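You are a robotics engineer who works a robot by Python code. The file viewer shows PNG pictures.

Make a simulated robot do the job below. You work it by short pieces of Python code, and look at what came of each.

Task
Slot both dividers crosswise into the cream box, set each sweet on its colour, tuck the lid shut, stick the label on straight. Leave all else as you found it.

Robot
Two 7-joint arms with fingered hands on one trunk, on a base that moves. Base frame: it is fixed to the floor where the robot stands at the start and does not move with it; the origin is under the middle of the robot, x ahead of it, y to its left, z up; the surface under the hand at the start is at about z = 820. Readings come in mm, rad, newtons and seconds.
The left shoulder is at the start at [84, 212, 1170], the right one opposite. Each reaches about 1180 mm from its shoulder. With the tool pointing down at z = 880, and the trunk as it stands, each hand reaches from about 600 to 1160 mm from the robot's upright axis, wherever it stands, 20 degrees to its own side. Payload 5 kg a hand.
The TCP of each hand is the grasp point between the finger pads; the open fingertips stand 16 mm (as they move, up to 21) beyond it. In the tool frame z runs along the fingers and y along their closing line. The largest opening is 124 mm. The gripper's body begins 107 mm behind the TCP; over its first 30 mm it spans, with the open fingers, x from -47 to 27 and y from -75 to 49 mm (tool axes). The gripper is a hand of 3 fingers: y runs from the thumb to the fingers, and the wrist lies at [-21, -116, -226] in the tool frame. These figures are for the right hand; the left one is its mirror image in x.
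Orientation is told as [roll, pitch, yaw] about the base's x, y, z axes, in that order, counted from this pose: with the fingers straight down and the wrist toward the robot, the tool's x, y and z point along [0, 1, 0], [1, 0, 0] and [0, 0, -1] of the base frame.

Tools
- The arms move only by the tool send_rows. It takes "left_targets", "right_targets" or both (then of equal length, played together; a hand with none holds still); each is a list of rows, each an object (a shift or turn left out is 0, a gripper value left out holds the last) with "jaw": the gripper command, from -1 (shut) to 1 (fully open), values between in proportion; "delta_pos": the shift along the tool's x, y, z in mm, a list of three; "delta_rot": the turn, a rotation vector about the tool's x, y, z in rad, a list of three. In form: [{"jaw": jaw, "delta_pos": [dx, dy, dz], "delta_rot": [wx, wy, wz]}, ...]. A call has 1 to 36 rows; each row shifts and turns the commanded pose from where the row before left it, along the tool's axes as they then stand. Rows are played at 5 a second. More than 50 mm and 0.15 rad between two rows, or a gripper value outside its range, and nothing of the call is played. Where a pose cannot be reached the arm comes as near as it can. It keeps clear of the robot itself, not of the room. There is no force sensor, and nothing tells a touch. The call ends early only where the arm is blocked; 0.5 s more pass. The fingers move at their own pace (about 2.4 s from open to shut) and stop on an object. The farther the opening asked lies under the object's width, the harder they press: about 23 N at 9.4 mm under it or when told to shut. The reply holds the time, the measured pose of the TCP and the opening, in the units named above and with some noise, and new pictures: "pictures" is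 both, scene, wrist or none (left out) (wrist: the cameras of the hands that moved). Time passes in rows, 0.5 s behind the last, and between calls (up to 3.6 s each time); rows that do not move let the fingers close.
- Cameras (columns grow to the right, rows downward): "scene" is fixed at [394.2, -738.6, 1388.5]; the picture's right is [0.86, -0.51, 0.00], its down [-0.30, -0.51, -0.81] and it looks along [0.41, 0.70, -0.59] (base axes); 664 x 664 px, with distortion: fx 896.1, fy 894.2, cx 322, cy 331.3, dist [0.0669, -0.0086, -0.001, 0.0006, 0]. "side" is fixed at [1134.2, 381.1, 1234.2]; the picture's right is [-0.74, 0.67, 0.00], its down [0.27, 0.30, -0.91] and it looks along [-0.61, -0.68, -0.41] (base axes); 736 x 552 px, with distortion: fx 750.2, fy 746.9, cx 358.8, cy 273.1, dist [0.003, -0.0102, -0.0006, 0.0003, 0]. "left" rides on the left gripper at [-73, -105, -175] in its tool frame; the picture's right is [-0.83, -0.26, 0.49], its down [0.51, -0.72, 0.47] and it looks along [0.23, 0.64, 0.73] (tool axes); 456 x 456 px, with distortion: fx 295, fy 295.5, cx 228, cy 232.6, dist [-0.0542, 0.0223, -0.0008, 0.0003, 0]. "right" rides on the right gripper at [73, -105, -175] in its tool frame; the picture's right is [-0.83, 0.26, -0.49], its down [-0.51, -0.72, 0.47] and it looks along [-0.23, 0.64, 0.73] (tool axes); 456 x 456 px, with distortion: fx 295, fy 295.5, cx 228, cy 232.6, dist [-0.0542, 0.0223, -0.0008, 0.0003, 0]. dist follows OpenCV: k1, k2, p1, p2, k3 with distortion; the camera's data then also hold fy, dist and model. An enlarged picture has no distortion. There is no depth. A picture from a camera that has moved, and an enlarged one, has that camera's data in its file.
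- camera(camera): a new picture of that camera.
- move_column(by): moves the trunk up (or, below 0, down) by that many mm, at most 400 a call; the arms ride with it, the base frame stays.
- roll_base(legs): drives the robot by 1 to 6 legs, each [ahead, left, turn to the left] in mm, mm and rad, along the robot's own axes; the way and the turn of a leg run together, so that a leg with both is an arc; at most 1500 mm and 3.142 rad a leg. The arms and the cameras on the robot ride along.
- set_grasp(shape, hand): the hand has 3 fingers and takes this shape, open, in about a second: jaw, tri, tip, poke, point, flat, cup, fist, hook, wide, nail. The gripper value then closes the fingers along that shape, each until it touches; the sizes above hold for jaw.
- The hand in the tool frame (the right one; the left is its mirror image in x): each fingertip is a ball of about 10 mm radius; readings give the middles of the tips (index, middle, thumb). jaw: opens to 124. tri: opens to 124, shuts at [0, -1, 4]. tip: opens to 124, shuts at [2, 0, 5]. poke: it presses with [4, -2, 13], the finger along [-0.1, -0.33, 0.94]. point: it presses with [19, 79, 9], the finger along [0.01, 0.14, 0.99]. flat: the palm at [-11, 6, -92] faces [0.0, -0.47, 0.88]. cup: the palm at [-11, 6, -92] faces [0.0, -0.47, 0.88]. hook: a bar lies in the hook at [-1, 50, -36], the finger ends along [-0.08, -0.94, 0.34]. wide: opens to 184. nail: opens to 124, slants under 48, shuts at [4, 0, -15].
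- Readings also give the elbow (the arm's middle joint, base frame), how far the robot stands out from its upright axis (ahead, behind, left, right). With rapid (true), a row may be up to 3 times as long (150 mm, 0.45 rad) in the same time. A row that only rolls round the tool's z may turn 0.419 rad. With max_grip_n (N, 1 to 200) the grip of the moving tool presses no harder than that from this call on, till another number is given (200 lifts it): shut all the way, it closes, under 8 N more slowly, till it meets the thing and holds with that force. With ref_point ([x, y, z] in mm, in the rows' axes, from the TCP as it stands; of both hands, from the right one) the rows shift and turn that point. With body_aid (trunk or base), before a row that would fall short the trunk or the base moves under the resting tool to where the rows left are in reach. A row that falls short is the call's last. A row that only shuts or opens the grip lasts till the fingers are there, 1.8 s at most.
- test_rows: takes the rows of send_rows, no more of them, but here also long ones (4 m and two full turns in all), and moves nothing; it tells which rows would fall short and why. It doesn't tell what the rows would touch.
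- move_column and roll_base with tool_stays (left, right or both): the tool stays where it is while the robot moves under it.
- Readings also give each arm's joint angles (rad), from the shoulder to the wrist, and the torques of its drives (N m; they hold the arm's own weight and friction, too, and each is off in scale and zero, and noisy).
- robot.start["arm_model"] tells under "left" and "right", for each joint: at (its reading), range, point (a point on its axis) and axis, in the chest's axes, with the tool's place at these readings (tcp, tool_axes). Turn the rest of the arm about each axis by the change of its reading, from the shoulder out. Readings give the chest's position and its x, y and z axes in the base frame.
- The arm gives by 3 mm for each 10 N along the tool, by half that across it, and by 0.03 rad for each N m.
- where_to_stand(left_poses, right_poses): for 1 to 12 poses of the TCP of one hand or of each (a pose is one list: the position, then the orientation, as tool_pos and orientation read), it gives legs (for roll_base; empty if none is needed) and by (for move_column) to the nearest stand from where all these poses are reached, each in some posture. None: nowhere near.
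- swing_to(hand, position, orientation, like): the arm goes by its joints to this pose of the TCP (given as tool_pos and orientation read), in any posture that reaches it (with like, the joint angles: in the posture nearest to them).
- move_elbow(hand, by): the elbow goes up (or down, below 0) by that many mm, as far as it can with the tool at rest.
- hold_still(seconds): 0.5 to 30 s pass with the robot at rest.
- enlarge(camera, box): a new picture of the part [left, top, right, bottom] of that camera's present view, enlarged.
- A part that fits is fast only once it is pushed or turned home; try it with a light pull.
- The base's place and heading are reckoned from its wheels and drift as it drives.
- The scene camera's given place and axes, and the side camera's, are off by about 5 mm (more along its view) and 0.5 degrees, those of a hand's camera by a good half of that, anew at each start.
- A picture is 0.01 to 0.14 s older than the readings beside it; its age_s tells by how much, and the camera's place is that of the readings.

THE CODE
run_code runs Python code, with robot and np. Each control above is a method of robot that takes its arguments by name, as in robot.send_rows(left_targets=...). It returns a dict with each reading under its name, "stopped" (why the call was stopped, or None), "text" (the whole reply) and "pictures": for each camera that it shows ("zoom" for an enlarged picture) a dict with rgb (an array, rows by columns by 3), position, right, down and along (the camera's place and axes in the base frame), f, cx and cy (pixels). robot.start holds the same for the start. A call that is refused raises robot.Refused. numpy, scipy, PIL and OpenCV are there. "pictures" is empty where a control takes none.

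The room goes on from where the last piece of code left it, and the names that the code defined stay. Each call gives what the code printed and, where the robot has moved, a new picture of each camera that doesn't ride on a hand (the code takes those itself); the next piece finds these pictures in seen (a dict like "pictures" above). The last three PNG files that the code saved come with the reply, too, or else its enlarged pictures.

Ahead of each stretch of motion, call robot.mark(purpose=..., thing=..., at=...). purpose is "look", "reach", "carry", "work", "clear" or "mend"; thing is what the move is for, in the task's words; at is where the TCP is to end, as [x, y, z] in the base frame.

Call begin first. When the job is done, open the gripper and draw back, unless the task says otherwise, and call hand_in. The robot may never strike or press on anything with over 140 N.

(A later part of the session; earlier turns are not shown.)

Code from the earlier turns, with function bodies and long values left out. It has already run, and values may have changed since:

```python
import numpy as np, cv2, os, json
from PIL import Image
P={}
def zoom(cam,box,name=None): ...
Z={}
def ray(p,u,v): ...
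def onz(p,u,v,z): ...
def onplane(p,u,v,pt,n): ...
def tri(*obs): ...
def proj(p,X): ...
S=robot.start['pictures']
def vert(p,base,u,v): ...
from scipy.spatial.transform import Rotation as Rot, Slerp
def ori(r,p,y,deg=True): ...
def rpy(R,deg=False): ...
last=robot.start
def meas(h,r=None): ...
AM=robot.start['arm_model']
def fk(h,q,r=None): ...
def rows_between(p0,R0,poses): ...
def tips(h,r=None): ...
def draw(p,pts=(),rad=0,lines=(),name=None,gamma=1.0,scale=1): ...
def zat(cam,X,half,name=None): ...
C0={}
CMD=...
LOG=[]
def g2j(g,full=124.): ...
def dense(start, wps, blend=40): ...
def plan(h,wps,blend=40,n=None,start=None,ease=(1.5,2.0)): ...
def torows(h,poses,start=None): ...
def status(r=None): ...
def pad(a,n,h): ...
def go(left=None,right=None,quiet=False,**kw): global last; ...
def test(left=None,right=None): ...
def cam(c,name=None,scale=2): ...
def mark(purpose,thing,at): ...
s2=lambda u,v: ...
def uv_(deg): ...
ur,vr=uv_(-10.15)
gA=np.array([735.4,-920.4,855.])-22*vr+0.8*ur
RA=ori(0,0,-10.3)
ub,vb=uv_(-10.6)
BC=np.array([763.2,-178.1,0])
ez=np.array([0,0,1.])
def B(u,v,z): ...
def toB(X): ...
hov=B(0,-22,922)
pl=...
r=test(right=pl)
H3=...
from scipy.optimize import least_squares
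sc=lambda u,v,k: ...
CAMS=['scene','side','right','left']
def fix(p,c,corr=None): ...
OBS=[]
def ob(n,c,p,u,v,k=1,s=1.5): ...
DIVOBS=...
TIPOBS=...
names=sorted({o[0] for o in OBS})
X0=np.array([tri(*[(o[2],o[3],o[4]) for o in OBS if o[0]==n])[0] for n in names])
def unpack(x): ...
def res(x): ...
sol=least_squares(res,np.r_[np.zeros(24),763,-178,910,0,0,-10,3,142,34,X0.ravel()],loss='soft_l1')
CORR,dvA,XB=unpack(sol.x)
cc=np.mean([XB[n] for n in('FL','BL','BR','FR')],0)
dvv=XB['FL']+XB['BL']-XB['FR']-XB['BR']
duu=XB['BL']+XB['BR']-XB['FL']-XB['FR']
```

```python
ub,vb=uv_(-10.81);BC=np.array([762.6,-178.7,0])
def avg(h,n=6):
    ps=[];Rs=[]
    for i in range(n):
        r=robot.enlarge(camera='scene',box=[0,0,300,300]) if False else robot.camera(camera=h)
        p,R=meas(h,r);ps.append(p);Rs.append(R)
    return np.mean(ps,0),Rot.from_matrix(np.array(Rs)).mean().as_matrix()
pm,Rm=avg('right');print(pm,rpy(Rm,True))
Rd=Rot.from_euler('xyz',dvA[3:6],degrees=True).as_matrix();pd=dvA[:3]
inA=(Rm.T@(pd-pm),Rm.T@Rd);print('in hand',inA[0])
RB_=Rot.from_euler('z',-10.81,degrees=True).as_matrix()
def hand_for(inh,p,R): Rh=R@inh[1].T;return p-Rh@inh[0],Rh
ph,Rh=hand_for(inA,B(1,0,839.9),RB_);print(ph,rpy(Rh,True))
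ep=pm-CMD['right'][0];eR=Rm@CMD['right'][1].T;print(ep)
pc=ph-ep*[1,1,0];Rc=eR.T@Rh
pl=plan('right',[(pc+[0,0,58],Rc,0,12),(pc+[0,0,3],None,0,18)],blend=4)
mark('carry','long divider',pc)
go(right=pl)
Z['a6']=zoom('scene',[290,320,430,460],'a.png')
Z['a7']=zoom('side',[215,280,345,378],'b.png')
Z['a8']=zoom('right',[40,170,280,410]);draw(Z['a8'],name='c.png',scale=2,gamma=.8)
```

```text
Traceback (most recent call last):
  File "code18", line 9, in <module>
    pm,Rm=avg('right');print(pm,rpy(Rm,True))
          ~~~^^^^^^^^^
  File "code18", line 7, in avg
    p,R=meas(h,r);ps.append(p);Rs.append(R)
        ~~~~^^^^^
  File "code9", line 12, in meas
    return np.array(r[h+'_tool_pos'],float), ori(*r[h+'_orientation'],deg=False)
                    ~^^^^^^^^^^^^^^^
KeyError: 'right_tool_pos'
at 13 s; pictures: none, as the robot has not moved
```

```python
r=robot.camera(camera='right');print(r.keys(),[robot.camera(camera='right')['pictures']['right']['position'] for i in range(3)])
pm,Rm=meas('right');print(pm,rpy(Rm,True))
Rd=Rot.from_euler('xyz',dvA[3:6],degrees=True).as_matrix();pd=dvA[:3]
inA=(Rm.T@(pd-pm),Rm.T@Rd);print('in hand',inA[0])
RB_=Rot.from_euler('z',-10.81,degrees=True).as_matrix()
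def hand_for(inh,p,R): Rh=R@inh[1].T;return p-Rh@inh[0],Rh
ph,Rh=hand_for(inA,B(1,0,839.9),RB_);print(ph,rpy(Rh,True))
ep=pm-CMD['right'][0];eR=Rm@CMD['right'][1].T;print(ep)
pc=ph-ep*[.5,.5,0];Rc=eR.T@Rh
pl=plan('right',[(pc+[0,0,58],Rc,0,12),(pc+[0,0,3],None,0,18)],blend=4)
mark('carry','long divider',pc)
go(right=pl)
Z['a6']=zoom('scene',[290,320,430,460],'a.png')
Z['a7']=zoom('side',[215,280,345,378],'b.png')
Z['a8']=zoom('right',[40,170,280,410]);draw(Z['a8'],name='c.png',scale=2,gamma=.8)
```

```text
dict_keys(['stopped', 'text', 'taken', 'pictures']) [array([ 667.6, -111.2, 1095.3]), array([ 667.6, -111.2, 1095.3]), array([ 667.6, -111.2, 1095.3])]
[ 758.3 -199.8  922.4] [ -0.1   0.1 -10.1]
in hand [24.1 -2.3 12.2]
[ 759.9 -202.6  852.4] [ -0.4  -3.4 -12.6]
[-0.9 -0.1  0.4]
left pos [704.8 126.8 969.9] rpy [-0.1  0.   0. ] err [ 0.1 -0.2  0. ] [-0.1  0.   0. ] gap 123.9 elbow [413.7, 383.4, 864.7] 
   q [1.306, 0.403, -0.443, 2.131, 0.454, -2.011, 0.644] tau [33.24, 4.27, 7.26, 4.73, -0.47, 1.66, -0.01] 
   tips [[-9.4, 70.6, 4.6], [16.5, 71.2, 4.6], [0.1, -72.6, 1.7]]
right pos [ 760.7 -201.8  854.6] rpy [ -0.4  -3.7 -12.9] err [ 0.4  0.8 -0.8] [-0.1 -0.1  0.1] gap 0.0 elbow [430.9, -515.7, 1302.1] 
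   q [-0.588, 2.398, 0.799, 2.009, 0.84, -1.026, 1.794] tau [26.2, 4.94, 15.34, -2.95, -0.99, -0.55, 0.08] 
   tips [[9.7, 6.0, 5.6], [-14.9, 7.9, 4.0], [0.7, -10.6, 3.3]]
t 14.4 chest [67.0, -0.0, 1179.7] base [1.4, 3.6, -0.002] stopped None
at 14 s; pictures: scene, side, a.png, b.png, c.png
```

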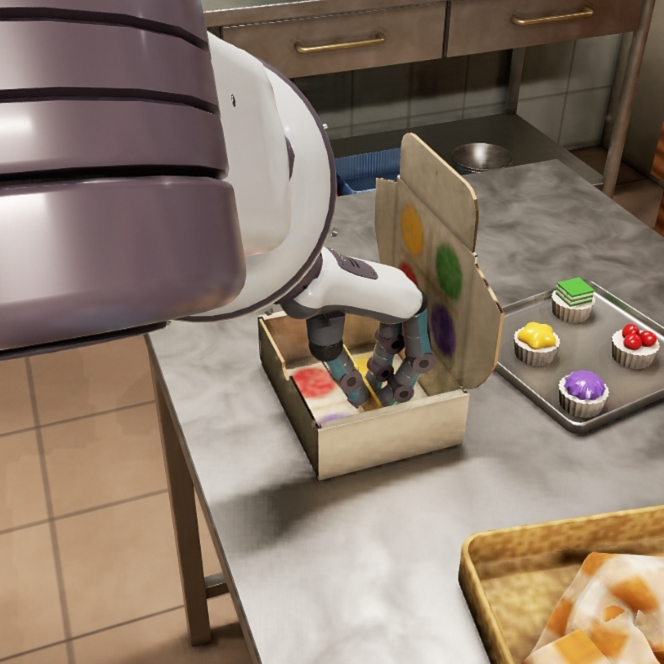

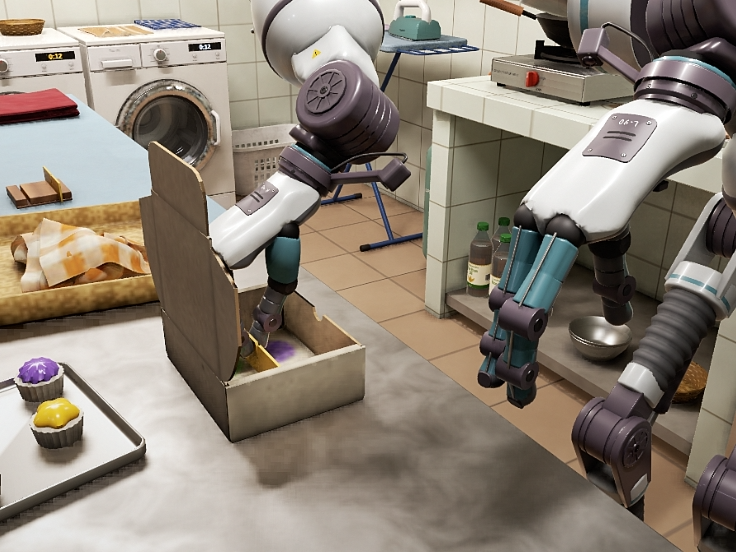

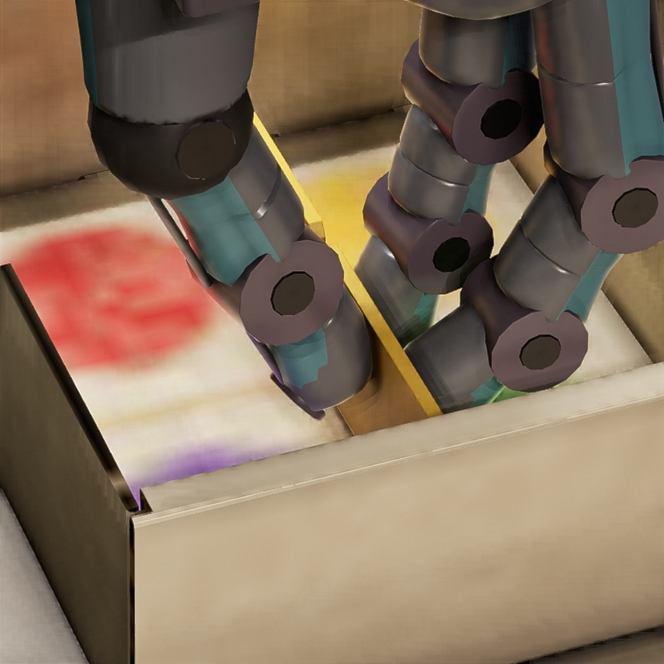

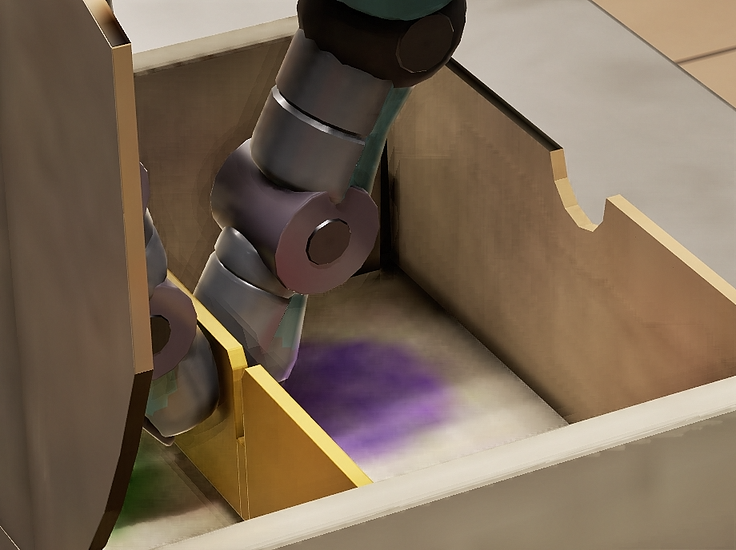

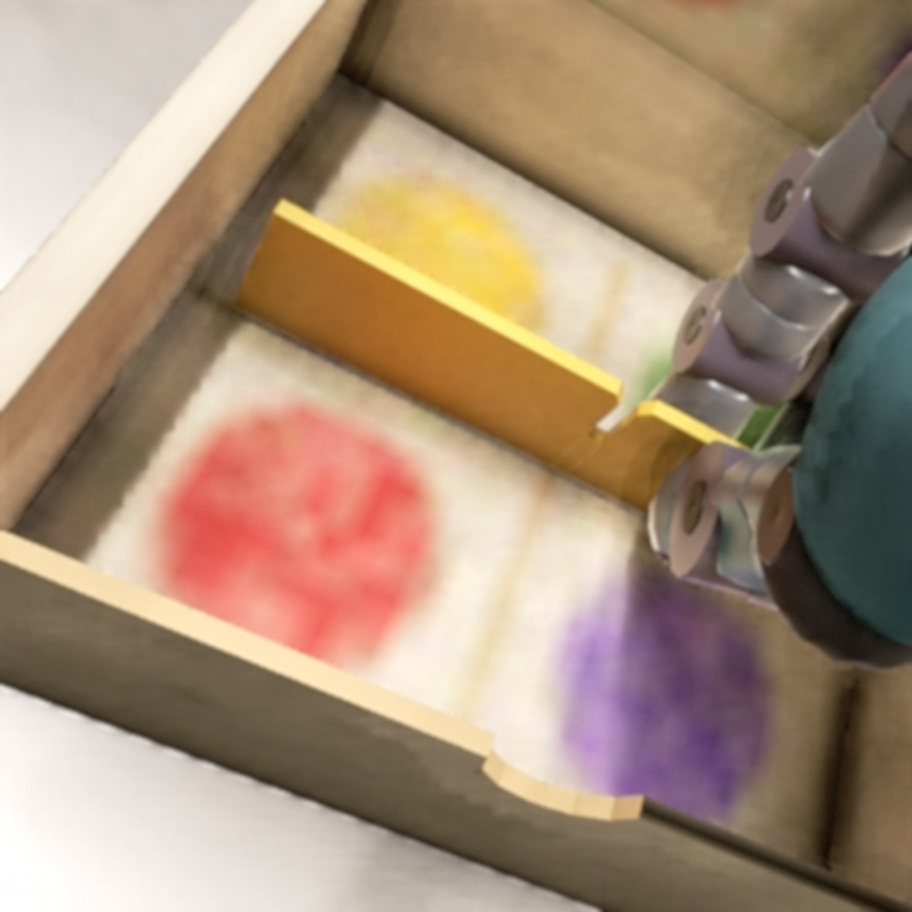

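```python
def divlines(p,R,L,slot_up=True,t=2.8,H=33.7):
    c=lambda a,b,d:p+R@np.array([a*t/2,b,d*H/2])
    ls=[]
    for a in(-1,1):
        ls+=[(c(a,-L/2,1),c(a,L/2,1)),(c(a,-L/2,-1),c(a,L/2,-1)),(c(a,L/2,1),c(a,L/2,-1)),(c(a,-L/2,1),c(a,-L/2,-1)),(c(a,1.7,1),c(a,1.7,-1)),(c(a,-1.7,1),c(a,-1.7,-1))]
    return ls
pm,Rm=meas('right');pA=pm+Rm@inA[0];RAo=Rm@inA[1];print(toB(pA),Rot.from_matrix(RAo).as_euler('xyz',degrees=True))
draw(fix(Z['a7'],'side'),lines=divlines(pA,RAo,141),name='a.png',scale=1.5)
draw(fix(Z['a8'],'right'),lines=divlines(pA,RAo,141),name='b.png',scale=2)
q=fix(Z['a7'],'side')
print(toB(onplane(q,238,438,pA+1.7*vb,vb)),toB(onplane(q,242,520,pA+1.7*vb,vb)))
```

```text
[  1.9   1.  842.1] [  0.   -0.3 -11.2]
[  4.5   2.7 846. ] [  4.6   2.7 828.8]
at 14 s; pictures: a.png, b.png
```

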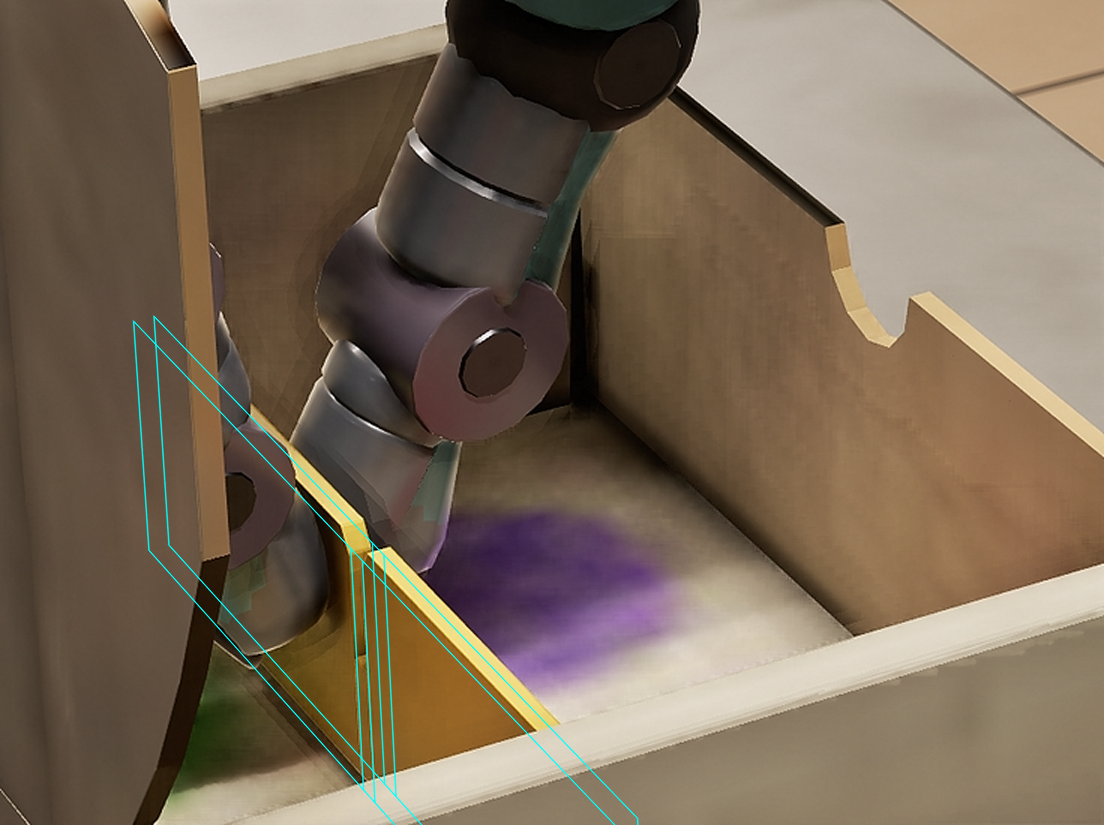

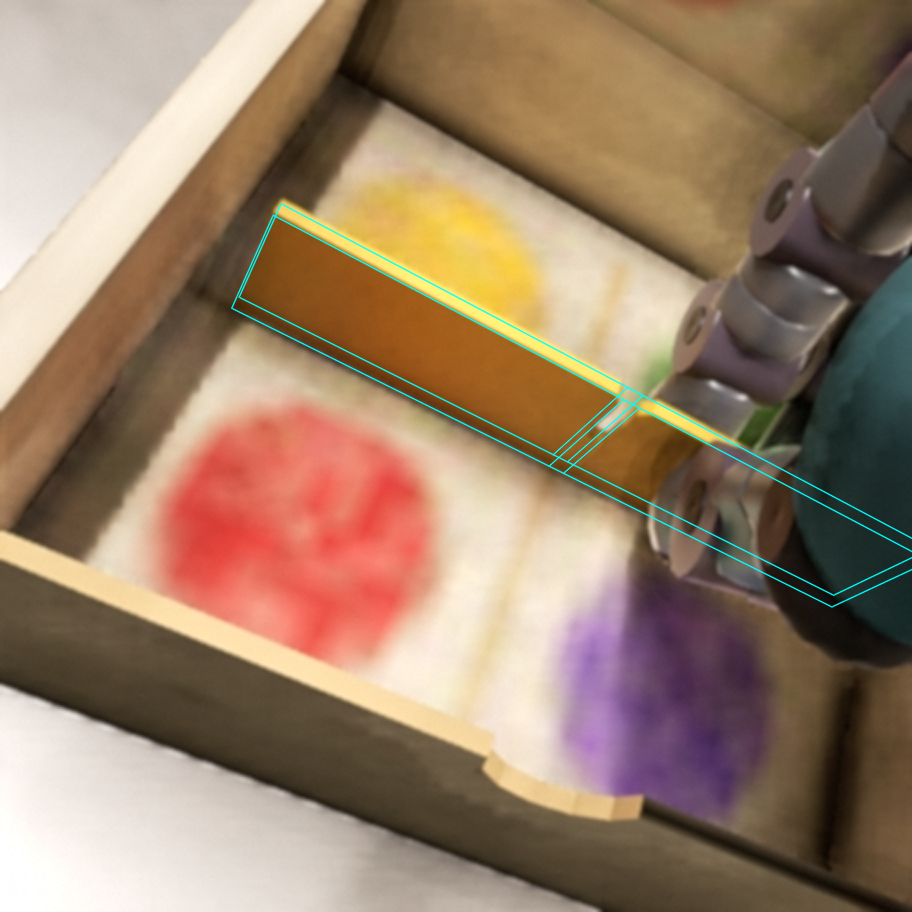

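```python
p0,R0_=CMD['right'][0].copy(),CMD['right'][1]
dn=p0+[0,0,-3.0]
mark('carry','long divider',dn)
go(right=[(p0+[0,0,-1.8],R0_,0.),(dn,R0_,0.)],quiet=True);print(meas('right')[0])
gB=np.array([685.9,-909.8,855.])-35*vr+1.0*ur
hovB=gB+[0,0,32]
pl0=[(dn,R0_,4.),(dn,R0_,9.),(dn,R0_,15.),(dn,R0_,20.)]
st=[dn,R0_,20.]
pl=plan('right',[(dn+[0,0,28],None,20,14),(dn+[0,0,85]-10*ub,None,22,35),(B(-45,-170,960),None,22,45),(gB+[0,0,100],RA,22,45),(hovB,None,22,25)],blend=[5,35,60,50],start=st)
r=test(right=pl0+pl)
if 'every row is in reach' in r['text']:
    mark('clear','long divider',dn+[0,0,85])
    go(right=pl0+pl[:6],quiet=True)
    mark('reach','short divider',gB)
    go(right=pl[6:])
    Z['a9']=zoom('scene',[270,310,450,460],'a.png')
    Z['h2']=zoom('right',[50,210,280,440]);draw(fix(Z['h2'],'right'),lines=divlines(np.array([685.9,-909.8,842.5]),Rot.from_euler('z',-10.15,degrees=True).as_matrix(),119),name='b.png',scale=2)
```

```text
[ 761.7 -202.8  851.7]
29 rows: every row is in reach
right fingertips at the last pose, as now bent (base frame): [[690.0, -936.0, 881.0], [687.0, -961.0, 882.0], [673.0, -942.0, 883.0]]
left pos [704.6 126.9 970.1] rpy [-0.1  0.   0. ] err [-0.1 -0.1  0.2] [-0.1  0.   0. ] gap 123.9 elbow [413.7, 383.4, 864.7] 
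   q [1.307, 0.403, -0.443, 2.131, 0.454, -2.011, 0.644] tau [32.27, 3.75, 7.32, 5.72, -0.6, 1.62, -0.02] 
   tips [[-9.4, 70.6, 4.6], [16.5, 71.2, 4.6], [0.1, -72.6, 1.7]]
right pos [ 681.7 -945.1  885.6] rpy [ -0.1   0.2 -10. ] err [ 1.  -0.7 -1.4] [-0.   0.2  0.3] gap 23.4 elbow [234.4, -664.0, 1202.8] 
   q [-0.607, 1.841, 0.707, 0.773, 2.374, -0.771, -0.648] tau [17.51, 19.12, 11.36, -8.16, 0.85, 0.79, 0.22] 
   tips [[7.6, 19.9, 4.5], [-16.5, 20.1, 4.6], [0.0, -20.9, 3.4]]
t 22.6 chest [66.7, 0.1, 1179.5] base [1.4, 3.6, -0.002] stopped None
at 23 s; pictures: scene, side, a.png, b.png
```

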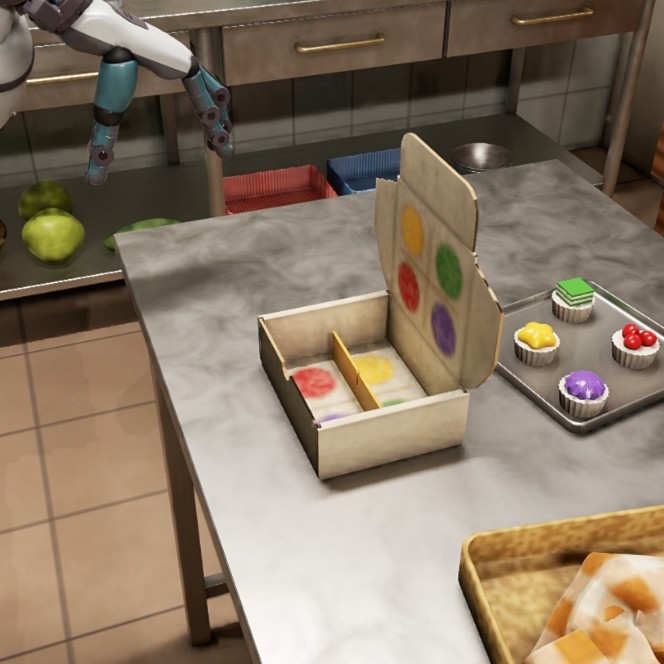

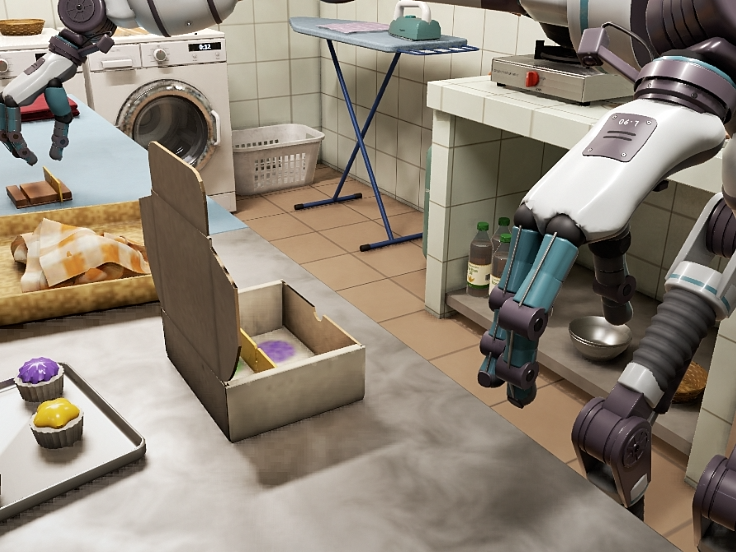

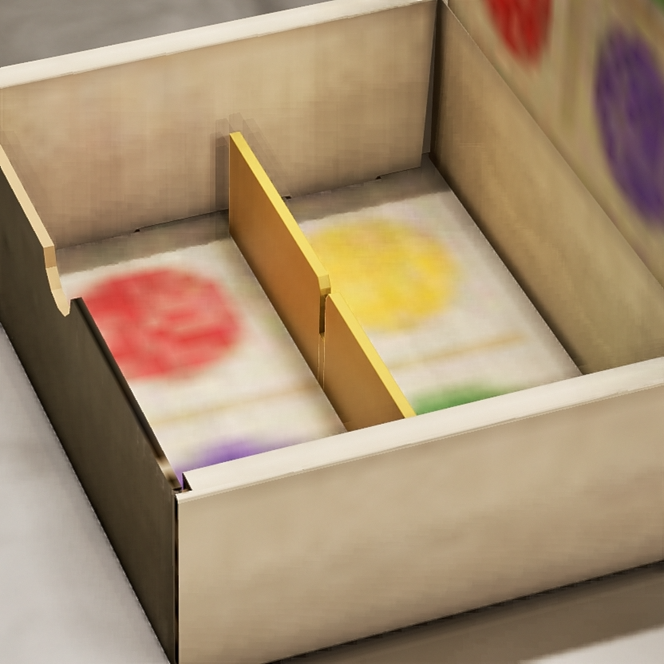

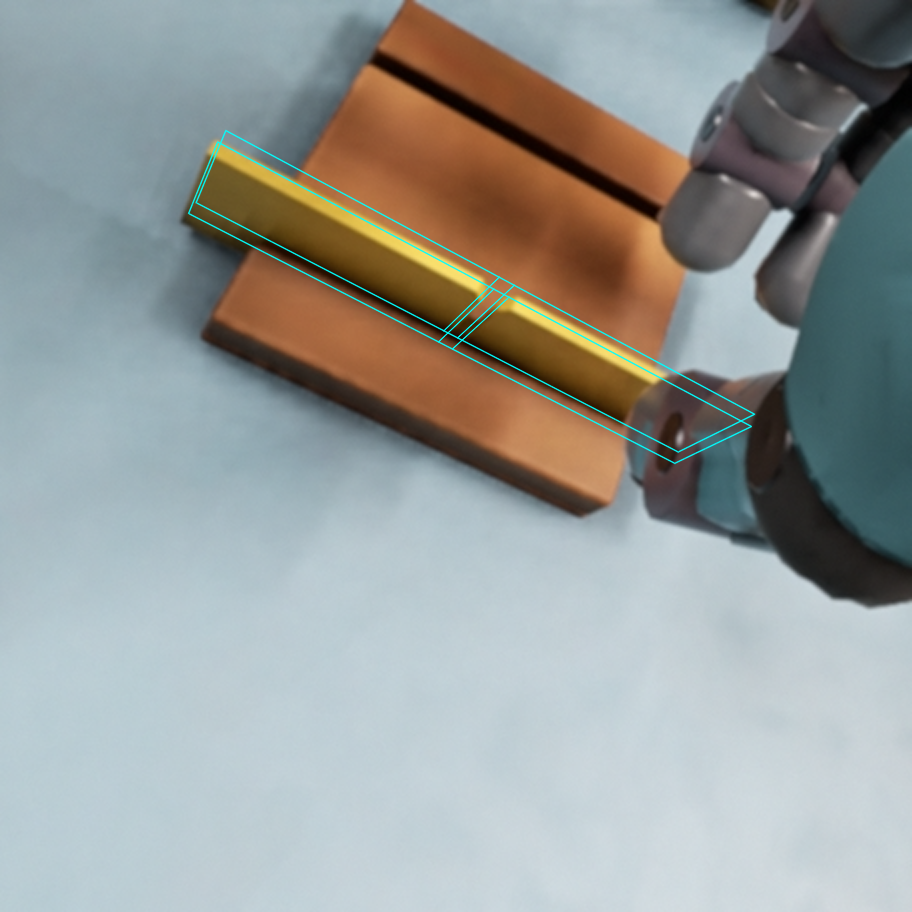

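```python
Z['A1']=zoom('scene',[315,320,405,410],'a.png')
Z['A2']=zoom('side',[215,315,305,383],'b.png')
gB=gB-1.8*ur
pl=plan('right',[(gB,RA,22,14)],ease=(1,2))
mark('reach','short divider',gB)
go(right=pl+[(gB,RA,0.)]*3)
Z['h3']=zoom('right',[50,190,280,420]);draw(Z['h3'],name='c.png',scale=2)
```

```text
left pos [704.7 127.  969.9] rpy [-0.1  0.   0. ] err [0. 0. 0.] [-0.1  0.   0. ] gap 123.9 elbow [413.7, 383.4, 864.7] 
   q [1.307, 0.403, -0.443, 2.131, 0.454, -2.011, 0.644] tau [33.23, 4.03, 7.56, 5.31, -0.68, 1.66, -0.05] 
   tips [[-9.4, 70.6, 4.6], [16.5, 71.2, 4.6], [0.1, -72.6, 1.7]]
right pos [ 679.8 -944.3  853.9] rpy [ -0.1   0.2 -10. ] err [ 0.9 -0.2 -1.1] [-0.   0.2  0.3] gap 1.0 elbow [240.0, -666.0, 1192.2] 
   q [-0.695, 1.847, 0.73, 0.766, 2.44, -0.728, -0.689] tau [17.75, 14.8, 10.87, -8.54, 0.84, 0.67, 0.04] 
   tips [[8.0, 5.8, 3.3], [-15.0, 6.1, 4.6], [-0.1, -11.4, 2.6]]
t 25.7 chest [66.9, 0.1, 1179.5] base [1.4, 3.6, -0.002] stopped None
at 26 s; pictures: scene, side, a.png, b.png, c.png
```

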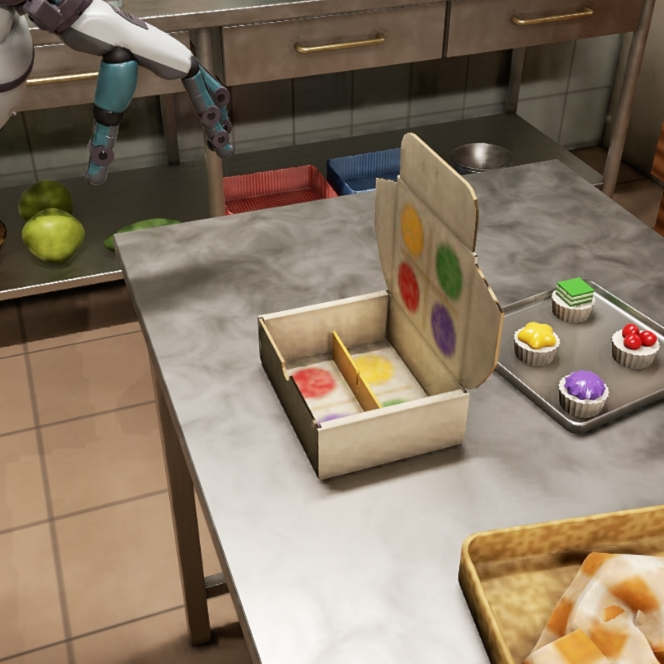

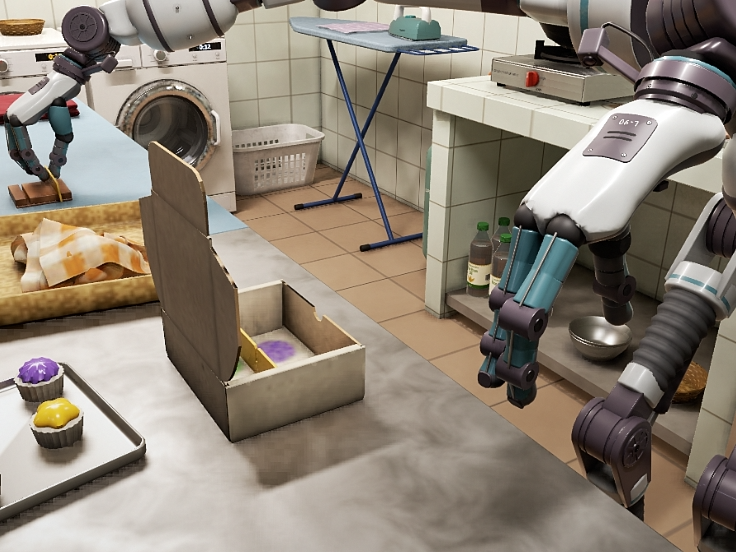

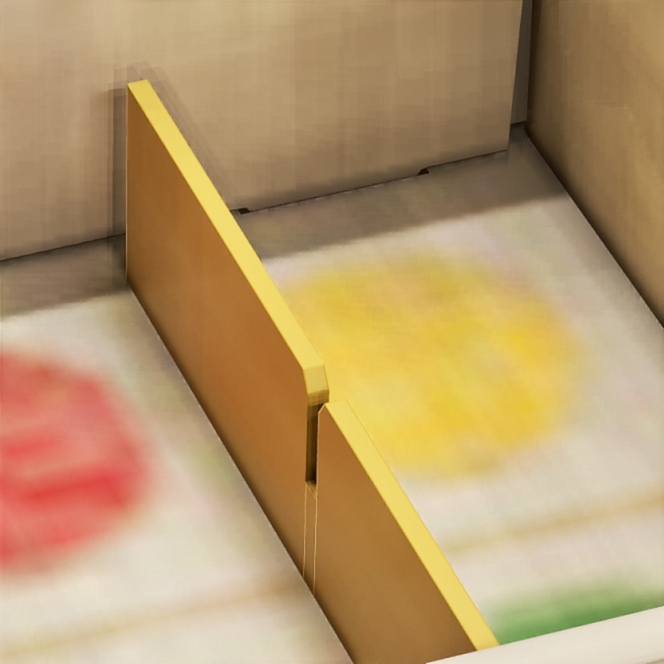

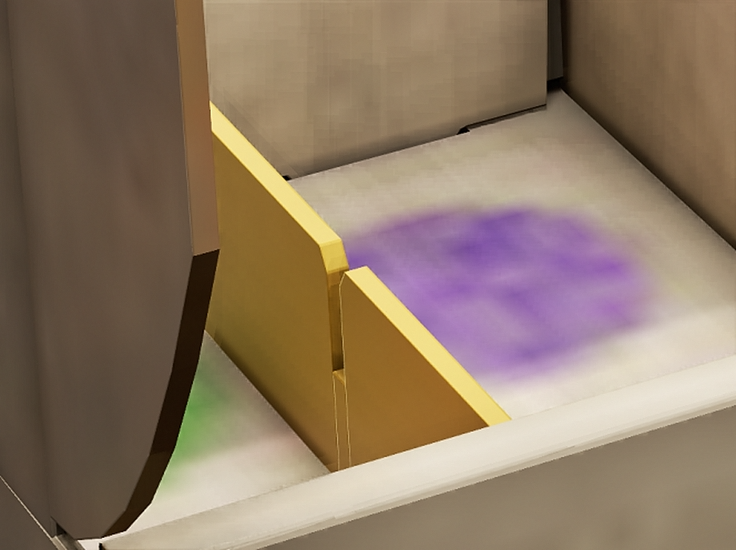

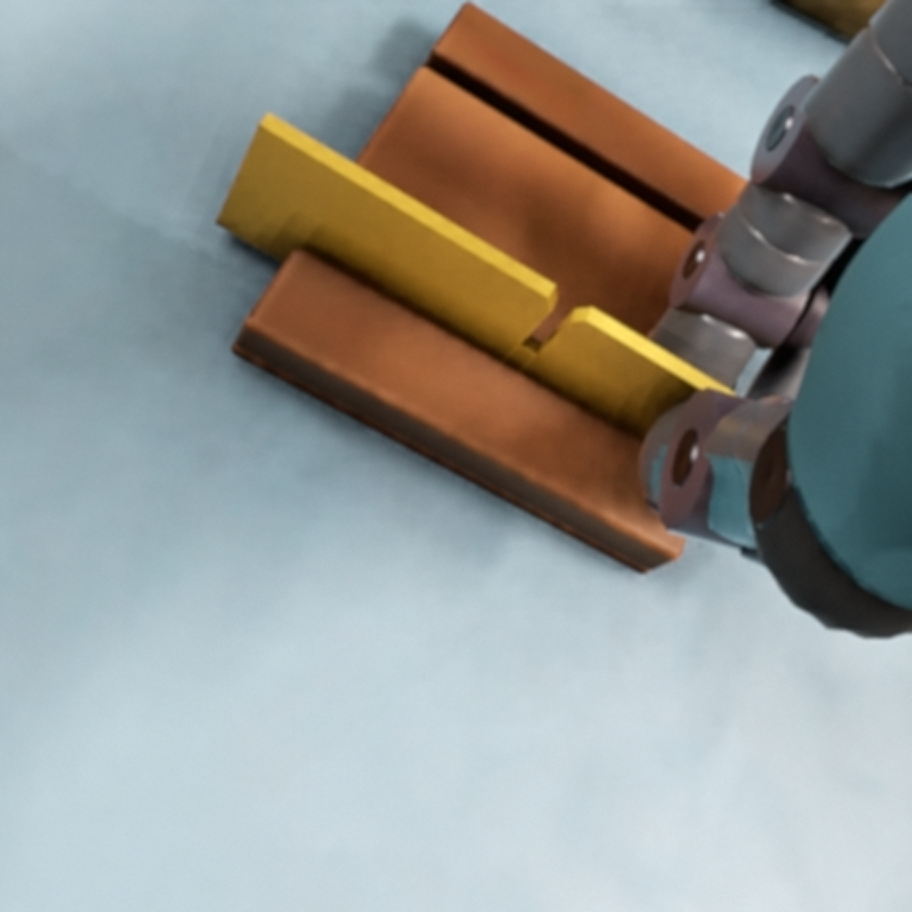

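```python
a=fix(Z['A1'],'scene');b=fix(Z['A2'],'side')
M=[]
for u1,u2 in [((303,368),(367,266)),((324,364),(347,273)),((325,405),(340,240)),((346,401),(319,246))]:
    X,e=tri((a,*u1),(b,*u2));M.append(X);print(toB(X),e)
slotA=np.mean(M,0);print('slot',toB(slotA))
e1=onz(a,137.5,82,slotA[2]);e2=onz(a,487,647,slotA[2]);print(toB(e1),toB(e2),np.degrees(np.arctan2((e1-e2)[1],(e1-e2)[0]))-90)
RNG={h:np.array(AM[h]['range']) for h in AM}
def ik(h,p,R,q0,it=40,r=None,pull=0.02):
    q=np.array(q0,float);lo,hi=RNG[h].T
    for i in range(it):
        pp,RR,pts,axs=fk(h,q,r)
        e=np.r_[(p-pp)/300,Rot.from_matrix(R@RR.T).as_rotvec()]
        J=np.vstack([np.cross(axs,pp-pts).T/300,axs.T])
        free=np.ones(7)
        for _ in range(3):
            Jf=J*free;Jp=Jf.T@np.linalg.inv(Jf@Jf.T+1e-4*np.eye(6))
            z=-((q-(lo+hi)/2)/((hi-lo)/2))**7*pull*free
            dq=Jp@e+(np.eye(7)-Jp@Jf)@z*free
            bad=((q+dq<lo)|(q+dq>hi))&(free>0)
            if not bad.any(): break
            free[bad]=0
        q=np.clip(q+np.clip(dq,-.2,.2),lo,hi)
        if np.linalg.norm(e)<1e-3 and i>2: break
    return q,np.linalg.norm(e[:3])*300,np.linalg.norm(e[3:]),pts
def sim(h,poses,q=None,every=3,show=True):
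    q=np.array(last[h+'_joint angles'] if q is None else q);out=[]
    for i,ps in enumerate(poses):
        q,ep,er,pts=ik(h,ps[0],ps[1],q);out.append((q,pts))
        if show and (i%every==0 or i==len(poses)-1 or ep>2): print(i,ps[0],np.round(q,2).tolist(),'elbow',pts[3],'err %.1f %.3f'%(ep,er))
    return out
Hc=np.array([585,-105,1005.])
RHr=ori(90,0,-10);RHl=ori(-90,0,-10)
pHr=Hc-RHr@np.array([35,-2,12.]);pHl=Hc-RHl@np.array([33,-2,12.])
plr=plan('right',[(gB+[0,0,30],None,0,14),(gB+[0,0,110],None,0,35),([620,-600,990],ori(35,0,-10),0,45),(pHr,RHr,0,45)],blend=[5,50,100])
pll=plan('left',[(pHl-RHl[:,2]*55,RHl,28,45)])
print(len(plr),len(pll))
o=sim('right',plr);o2=sim('left',pll)
RI=ori(0,0,-100.8)
pl3=plan('left',[(B(-33,0,930),RI,0)],start=[pHl,RHl,0]);pl3+=plan('left',[(B(-33,0,852),RI,0)],start=list(pl3[-1]))
o3=sim('left',pl3,o2[-1][0])
test(right=plr);test(left=pll+pl3)
print(proj(S['scene'],Hc),proj(S['side'],Hc))
```

```text
[  0.9   3.5 857.1] [0.0, 0.0]
[  3.7   3.5 857. ] [0.1, 0.1]
[  0.9  -4.5 857. ] [0.1, 0.1]
[  3.7  -4.5 856.9] [0.1, 0.1]
slot [  2.3  -0.5 857. ]
[  3.   70.1 857. ] [  1.8 -55.3 857. ] -11.379344185147914
25 14
0 [ 678.9 -944.1  859.5] [-0.67, 1.84, 0.73, 0.78, 2.41, -0.73, -0.67] elbow [ 233.7 -666.7 1193.9] err 0.0 0.000
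3 [ 678.9 -944.1  920.5] [-0.51, 1.82, 0.7, 0.8, 2.27, -0.82, -0.59] elbow [ 220.5 -669.4 1213.2] err 0.0 0.000
6 [ 663.6 -854.7  971.5] [-0.15, 1.66, 0.66, 1.12, 1.97, -0.95, -0.27] elbow [ 146.3 -686.4 1197.8] err 0.0 0.000
9 [ 641.5 -725.7  980.9] [-0.03, 1.45, 0.74, 1.46, 1.82, -1.06, 0.04] elbow [  86.4 -689.3 1124.6] err 0.0 0.000
12 [ 622.  -596.3  987.2] [-0.02, 1.31, 0.78, 1.74, 1.81, -1.03, 0.3] elbow [  50.1 -679.9 1070.5] err 0.0 0.000
15 [ 610.2 -465.7  984.4] [-0.02, 1.22, 0.7, 1.97, 1.86, -0.85, 0.5] elbow [  29.3 -668.8 1034.3] err 0.0 0.000
18 [ 600.7 -335.   979. ] [0.02, 1.2, 0.49, 2.17, 1.85, -0.54, 0.68] elbow [  30.4 -663.8 1018. ] err 0.0 0.000
21 [ 591.2 -204.3  973.6] [0.38, 1.42, -0.22, 2.3, 1.74, 0.05, 0.92] elbow [ 104.7 -683.4 1084.2] err 0.0 0.000
24 [ 584.9 -117.2  970. ] [0.79, 1.25, -0.71, 2.34, 2.19, 0.21, 0.41] elbow [ 151.1 -657.3 1004.7] err 0.0 0.000
0 [701.8 122.5 971.8] [1.3, 0.4, -0.43, 2.14, 0.48, -2.0, 0.67] elbow [409.7 383.  861.3] err 0.0 0.000
3 [676.5  82.9 988. ] [1.19, 0.33, -0.24, 2.19, 0.69, -1.89, 0.79] elbow [381.  356.2 821. ] err 0.0 0.000
6 [ 650.6   42.1 1004.6] [1.05, 0.23, -0.09, 2.22, 0.87, -1.73, 0.88] elbow [337.3 315.2 775. ] err 0.0 0.000
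9 [ 624.6    1.4 1021.3] [0.9, 0.09, -0.0, 2.25, 1.02, -1.54, 0.92] elbow [278.7 253.6 732.6] err 0.0 0.000
12 [ 600.8  -36.  1036.6] [0.76, -0.06, 0.02, 2.24, 1.15, -1.35, 0.89] elbow [214.2 181.8 708.2] err 0.0 0.000
13 [ 598.6  -39.4 1038. ] [0.74, -0.07, 0.02, 2.24, 1.16, -1.33, 0.89] elbow [208.  177.2 706.8] err 0.0 0.000
0 [ 592.   -95.2 1035.8] [0.74, -0.11, -0.09, 2.23, 1.08, -1.29, 0.87] elbow [205.8 153.4 708.7] err 0.0 0.000
3 [ 617.3 -109.3 1016.4] [0.91, 0.0, -0.16, 2.04, 1.26, -1.34, 0.55] elbow [283.6 207.7 732.8] err 0.0 0.000
6 [ 643.3 -123.9  996.5] [1.09, 0.07, -0.26, 1.85, 1.37, -1.44, 0.24] elbow [357.2 235.2 775.4] err 0.0 0.000
9 [ 669.4 -138.5  976.5] [1.26, 0.1, -0.38, 1.69, 1.4, -1.54, -0.06] elbow [419.2 243.5 827.3] err 0.0 0.000
12 [ 695.4 -153.1  956.6] [1.42, 0.1, -0.53, 1.55, 1.38, -1.62, -0.35] elbow [466.7 239.  881.1] err 0.0 0.000
15 [ 721.5 -167.6  936.7] [1.55, 0.08, -0.69, 1.45, 1.31, -1.66, -0.63] elbow [499.6 227.2 930. ] err 0.0 0.000
18 [ 730.2 -172.5  918.4] [1.58, 0.08, -0.76, 1.43, 1.28, -1.64, -0.72] elbow [505.7 226.7 941. ] err 0.0 0.000
21 [ 730.2 -172.5  852. ] [1.51, 0.1, -0.81, 1.41, 1.26, -1.56, -0.78] elbow [489.3 235.6 913.5] err 0.0 0.000
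25 rows: every row is in reach
right fingertips at the last pose, as now bent (base frame): [[592.0, -115.0, 976.0], [592.0, -114.0, 953.0], [575.0, -114.0, 968.0]]
36 rows: every row is in reach
left fingertips at the last pose, as now bent (base frame): [[708.0, -240.0, 849.0], [733.0, -244.0, 848.0], [744.0, -101.0, 851.0]]
[[133.9 251.4]] [[439.4 186.4]]
at 26 s; pictures: scene, side
```

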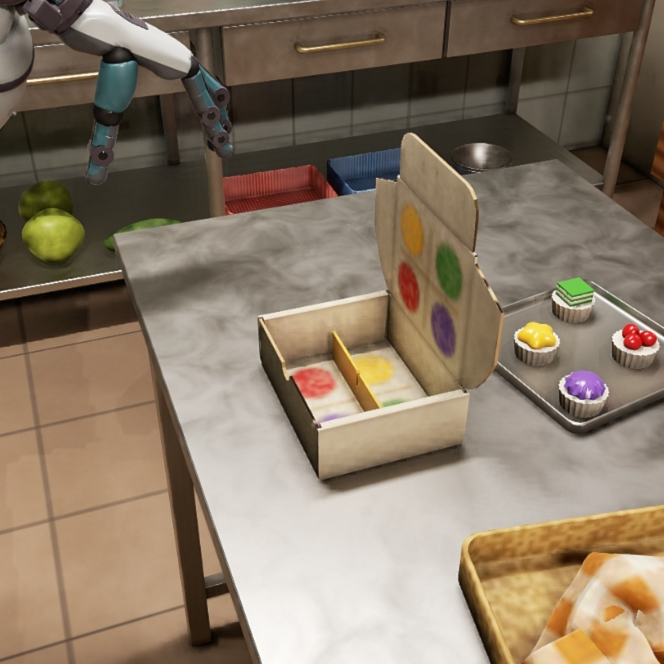

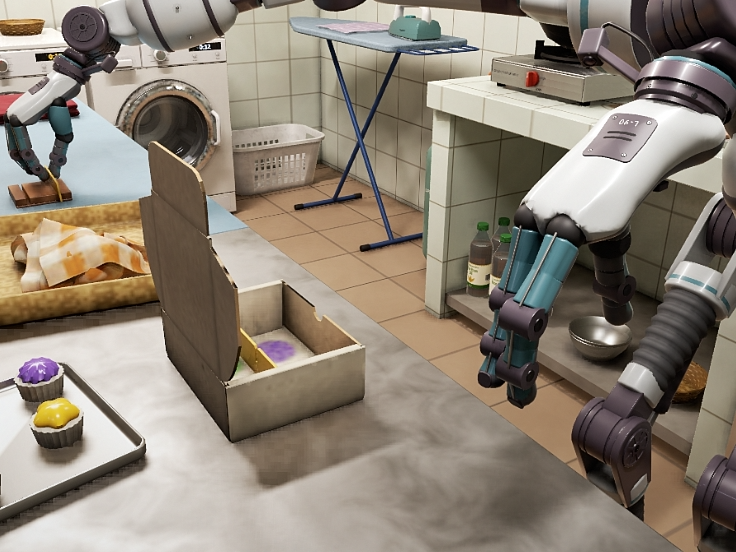

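```python
Hc=np.array([640,-115,1015.])
pHr=Hc-RHr@np.array([35,-2,12.]);pHl=Hc-RHl@np.array([33,-2,12.])
plr=plan('right',[(gB+[0,0,30],None,0,14),(gB+[0,0,110],None,0,35),([640,-600,1000],ori(35,0,-10),0,45),(pHr,RHr,0,45)],blend=[5,50,100])
pll=[tuple(CMD['left'])]*7+plan('left',[(pHl-RHl[:,2]*45,RHl,30,45)],n=len(plr)-7)
r=test(left=pll,right=plr)
if 'every row is in reach' in r['text']:
    mark('carry','short divider',pHr)
    go(left=pll,right=plr)
    Z['H1']=zat('scene',Hc,90,'a.png');Z['H2']=zat('side',Hc,110,'b.png')
    HL=cam('left');HR=cam('right');Image.fromarray(np.hstack([HL['rgb'],HR['rgb']])).resize((1368,684),Image.LANCZOS).save('c.png')
```

```text
25 rows: every row is in reach
left fingertips at the last pose, as now bent (base frame): [[721.0, -74.0, 1058.0], [721.0, -75.0, 1033.0], [580.0, -48.0, 1049.0]]
right fingertips at the last pose, as now bent (base frame): [[647.0, -125.0, 987.0], [647.0, -124.0, 964.0], [630.0, -124.0, 979.0]]
left pos [ 651.7  -57.9 1049.1] rpy [-90.    0.   -9.7] err [-0.2  1.3  1.1] [ 0.  -0.   0.3] gap 33.6 elbow [265.4, 305.4, 734.3] 
   q [0.878, 0.211, -0.206, 2.121, 1.232, -0.998, 1.014] tau [25.27, 0.94, 3.79, 10.29, 0.62, 2.14, -0.24] 
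   tips [[-8.4, 24.7, 5.6], [14.9, 25.5, 4.8], [-0.2, -26.1, 2.4]]
right pos [ 640.1 -126.4  979.4] rpy [90.4 -0.1 -9.9] err [ 0.2  0.8 -0.6] [ 0.3 -0.2  0.1] gap 0.3 elbow [189.2, -650.9, 1011.4] 
   q [1.014, 1.222, -0.853, 2.229, 2.128, 0.169, 0.548] tau [14.64, 21.8, 14.59, 9.74, -0.12, 0.72, -0.16] 
   tips [[8.0, 5.8, 3.3], [-14.7, 6.1, 4.0], [0.7, -11.5, 2.9]]
t 31.9 chest [66.9, -0.2, 1180.8] base [1.4, 3.6, -0.002] stopped None
at 32 s; pictures: scene, side, a.png, b.png, c.png
```

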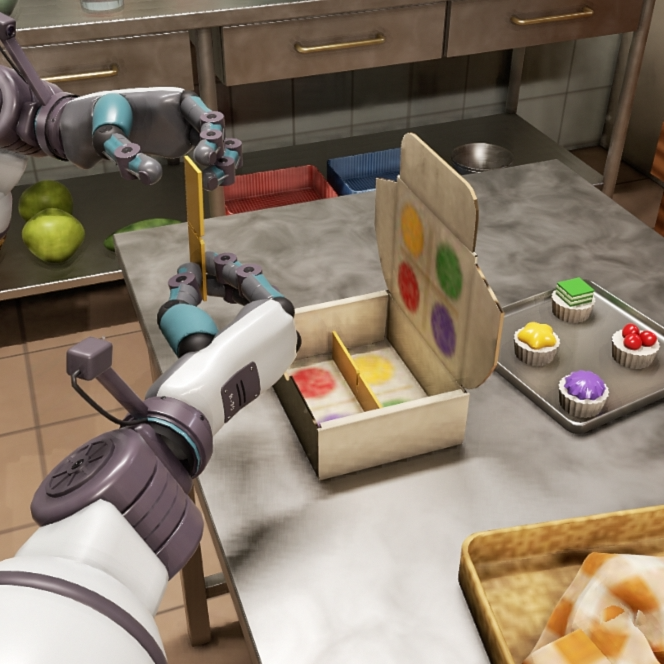

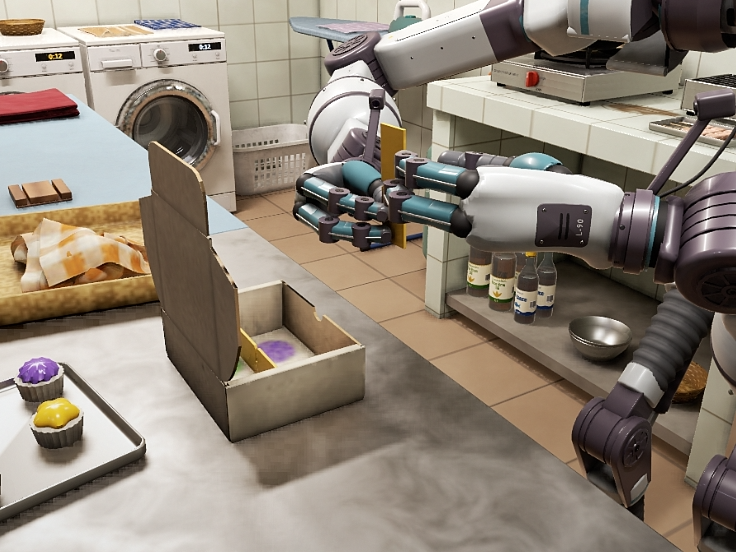

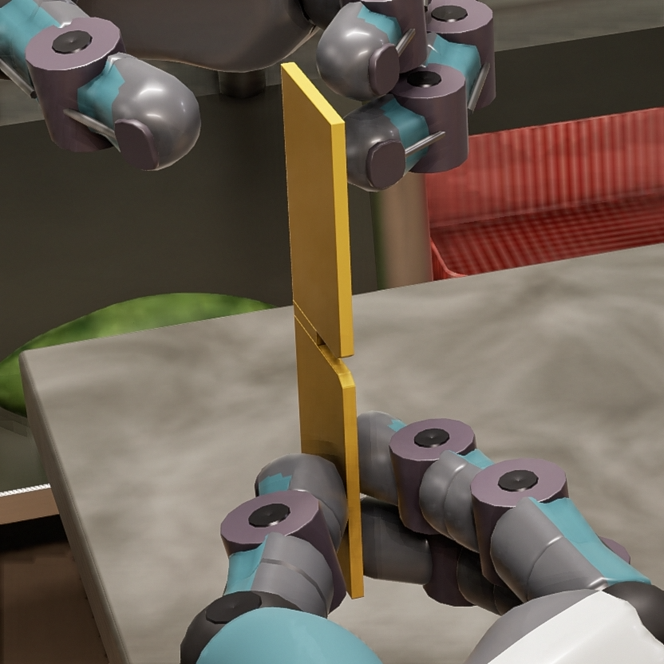

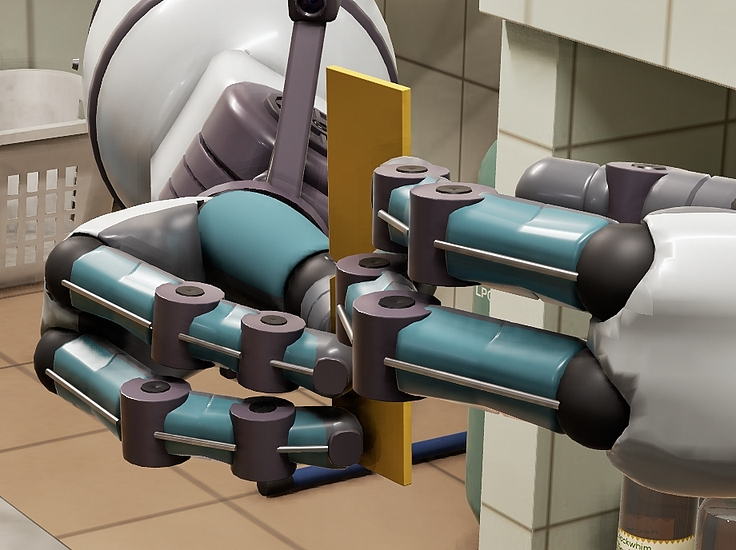

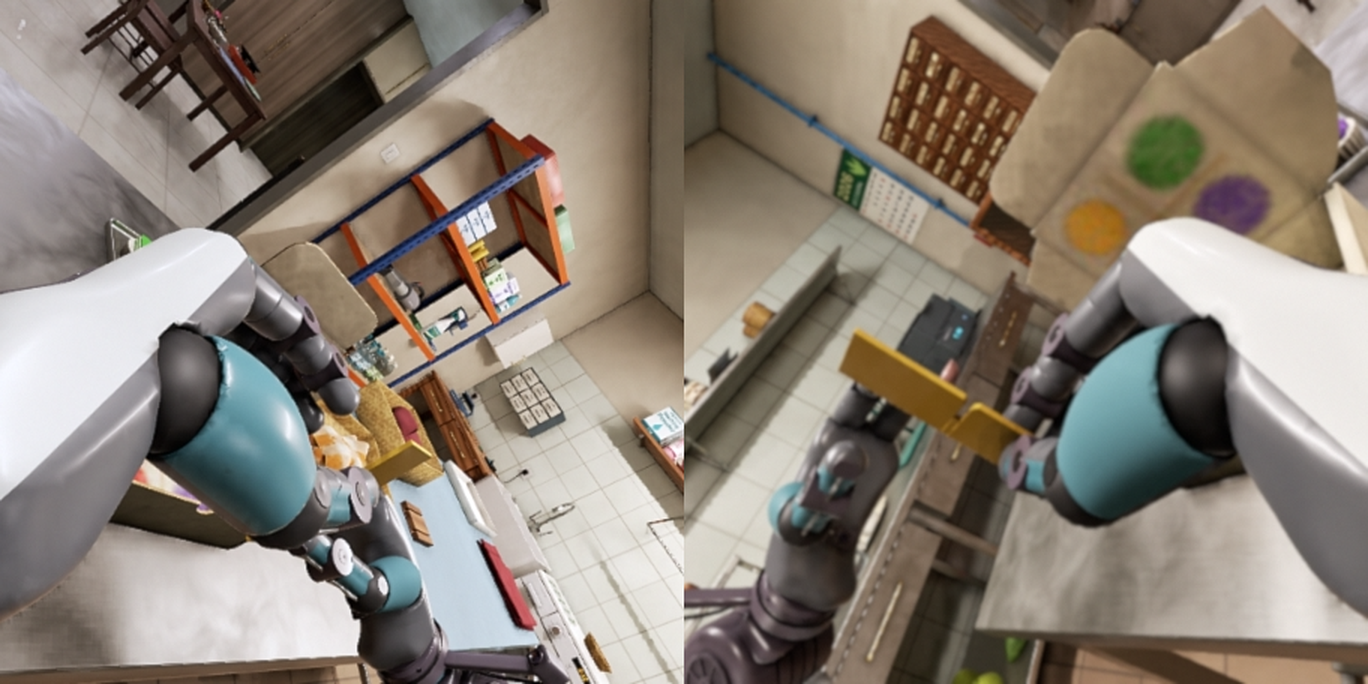

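```python
def fitdiv(obs,p0,R0,L=119.,t=2.8,H=33.8,fitL=True):
    def f(x):
        R=Rot.from_rotvec(x[3:6]/100).as_matrix()@R0;r=[]
        for c,p,uv,k,sg in obs:
            y=sg[1]*x[6]/2 if abs(sg[1])==1 else sg[1]
            z=sg[2]*H/2 if abs(sg[2])==1 else sg[2]
            r+=list(proj(fix(p,c),x[:3]+R@np.array([sg[0]*t/2,y,z]))[0]-sc(*uv,k))
        return np.r_[r,(x[6]-L)*(1 if fitL else 20)]
    s=least_squares(f,np.r_[p0,0,0,0,L],loss='soft_l1')
    print('rms px %.2f'%np.sqrt(np.mean(s.fun**2)),'L %.1f'%s.x[6],'p',s.x[:3],'drot deg',np.degrees(s.x[3:6]/100))
    return s.x[:3],Rot.from_rotvec(s.x[3:6]/100).as_matrix()@R0
ob_=[('scene',Z['H1'],(332,125),1,(-1,1,1)),('scene',Z['H1'],(344,122),1,(1,1,1)),('scene',Z['H1'],(281,66),1,(-1,1,-1)),('scene',Z['H1'],(294,63),1,(1,1,-1)),('scene',Z['H1'],(352,598),1,(-1,-1,1)),('scene',Z['H1'],(363,595),1,(1,-1,1)),
('side',Z['H2'],(327,68),1,(1,1,1)),('side',Z['H2'],(403,91),1,(1,1,-1)),('side',Z['H2'],(411,88),1,(-1,1,-1)),('side',Z['H2'],(404,485),1,(1,-1,-1)),('side',Z['H2'],(412,482),1,(-1,-1,-1))]
Rn=np.array([RHr[:,1],RHr[:,0],-RHr[:,2]]).T
pB,RBd=fitdiv(ob_,Hc,Rn)
pm,Rm=meas('right');print('in right',Rm.T@(pB-pm),np.round(Rm.T@RBd,3).tolist())
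draw(fix(Z['H1'],'scene'),tips('left').tolist()+tips('right').tolist(),10,divlines(pB,RBd,119),'a.png')
draw(fix(Z['H2'],'side'),tips('left').tolist()+tips('right').tolist(),10,divlines(pB,RBd,119),'b.png')
```

```text
rms px 0.54 L 119.1 p [ 640.2 -115.1 1015.6] drot deg [-0.2  3.   4.6]
in right [36.1 -1.8 11.4] [[-0.053, 0.998, 0.017], [0.996, 0.052, 0.079], [0.078, 0.021, -0.997]]
at 32 s; pictures: a.png, b.png
```

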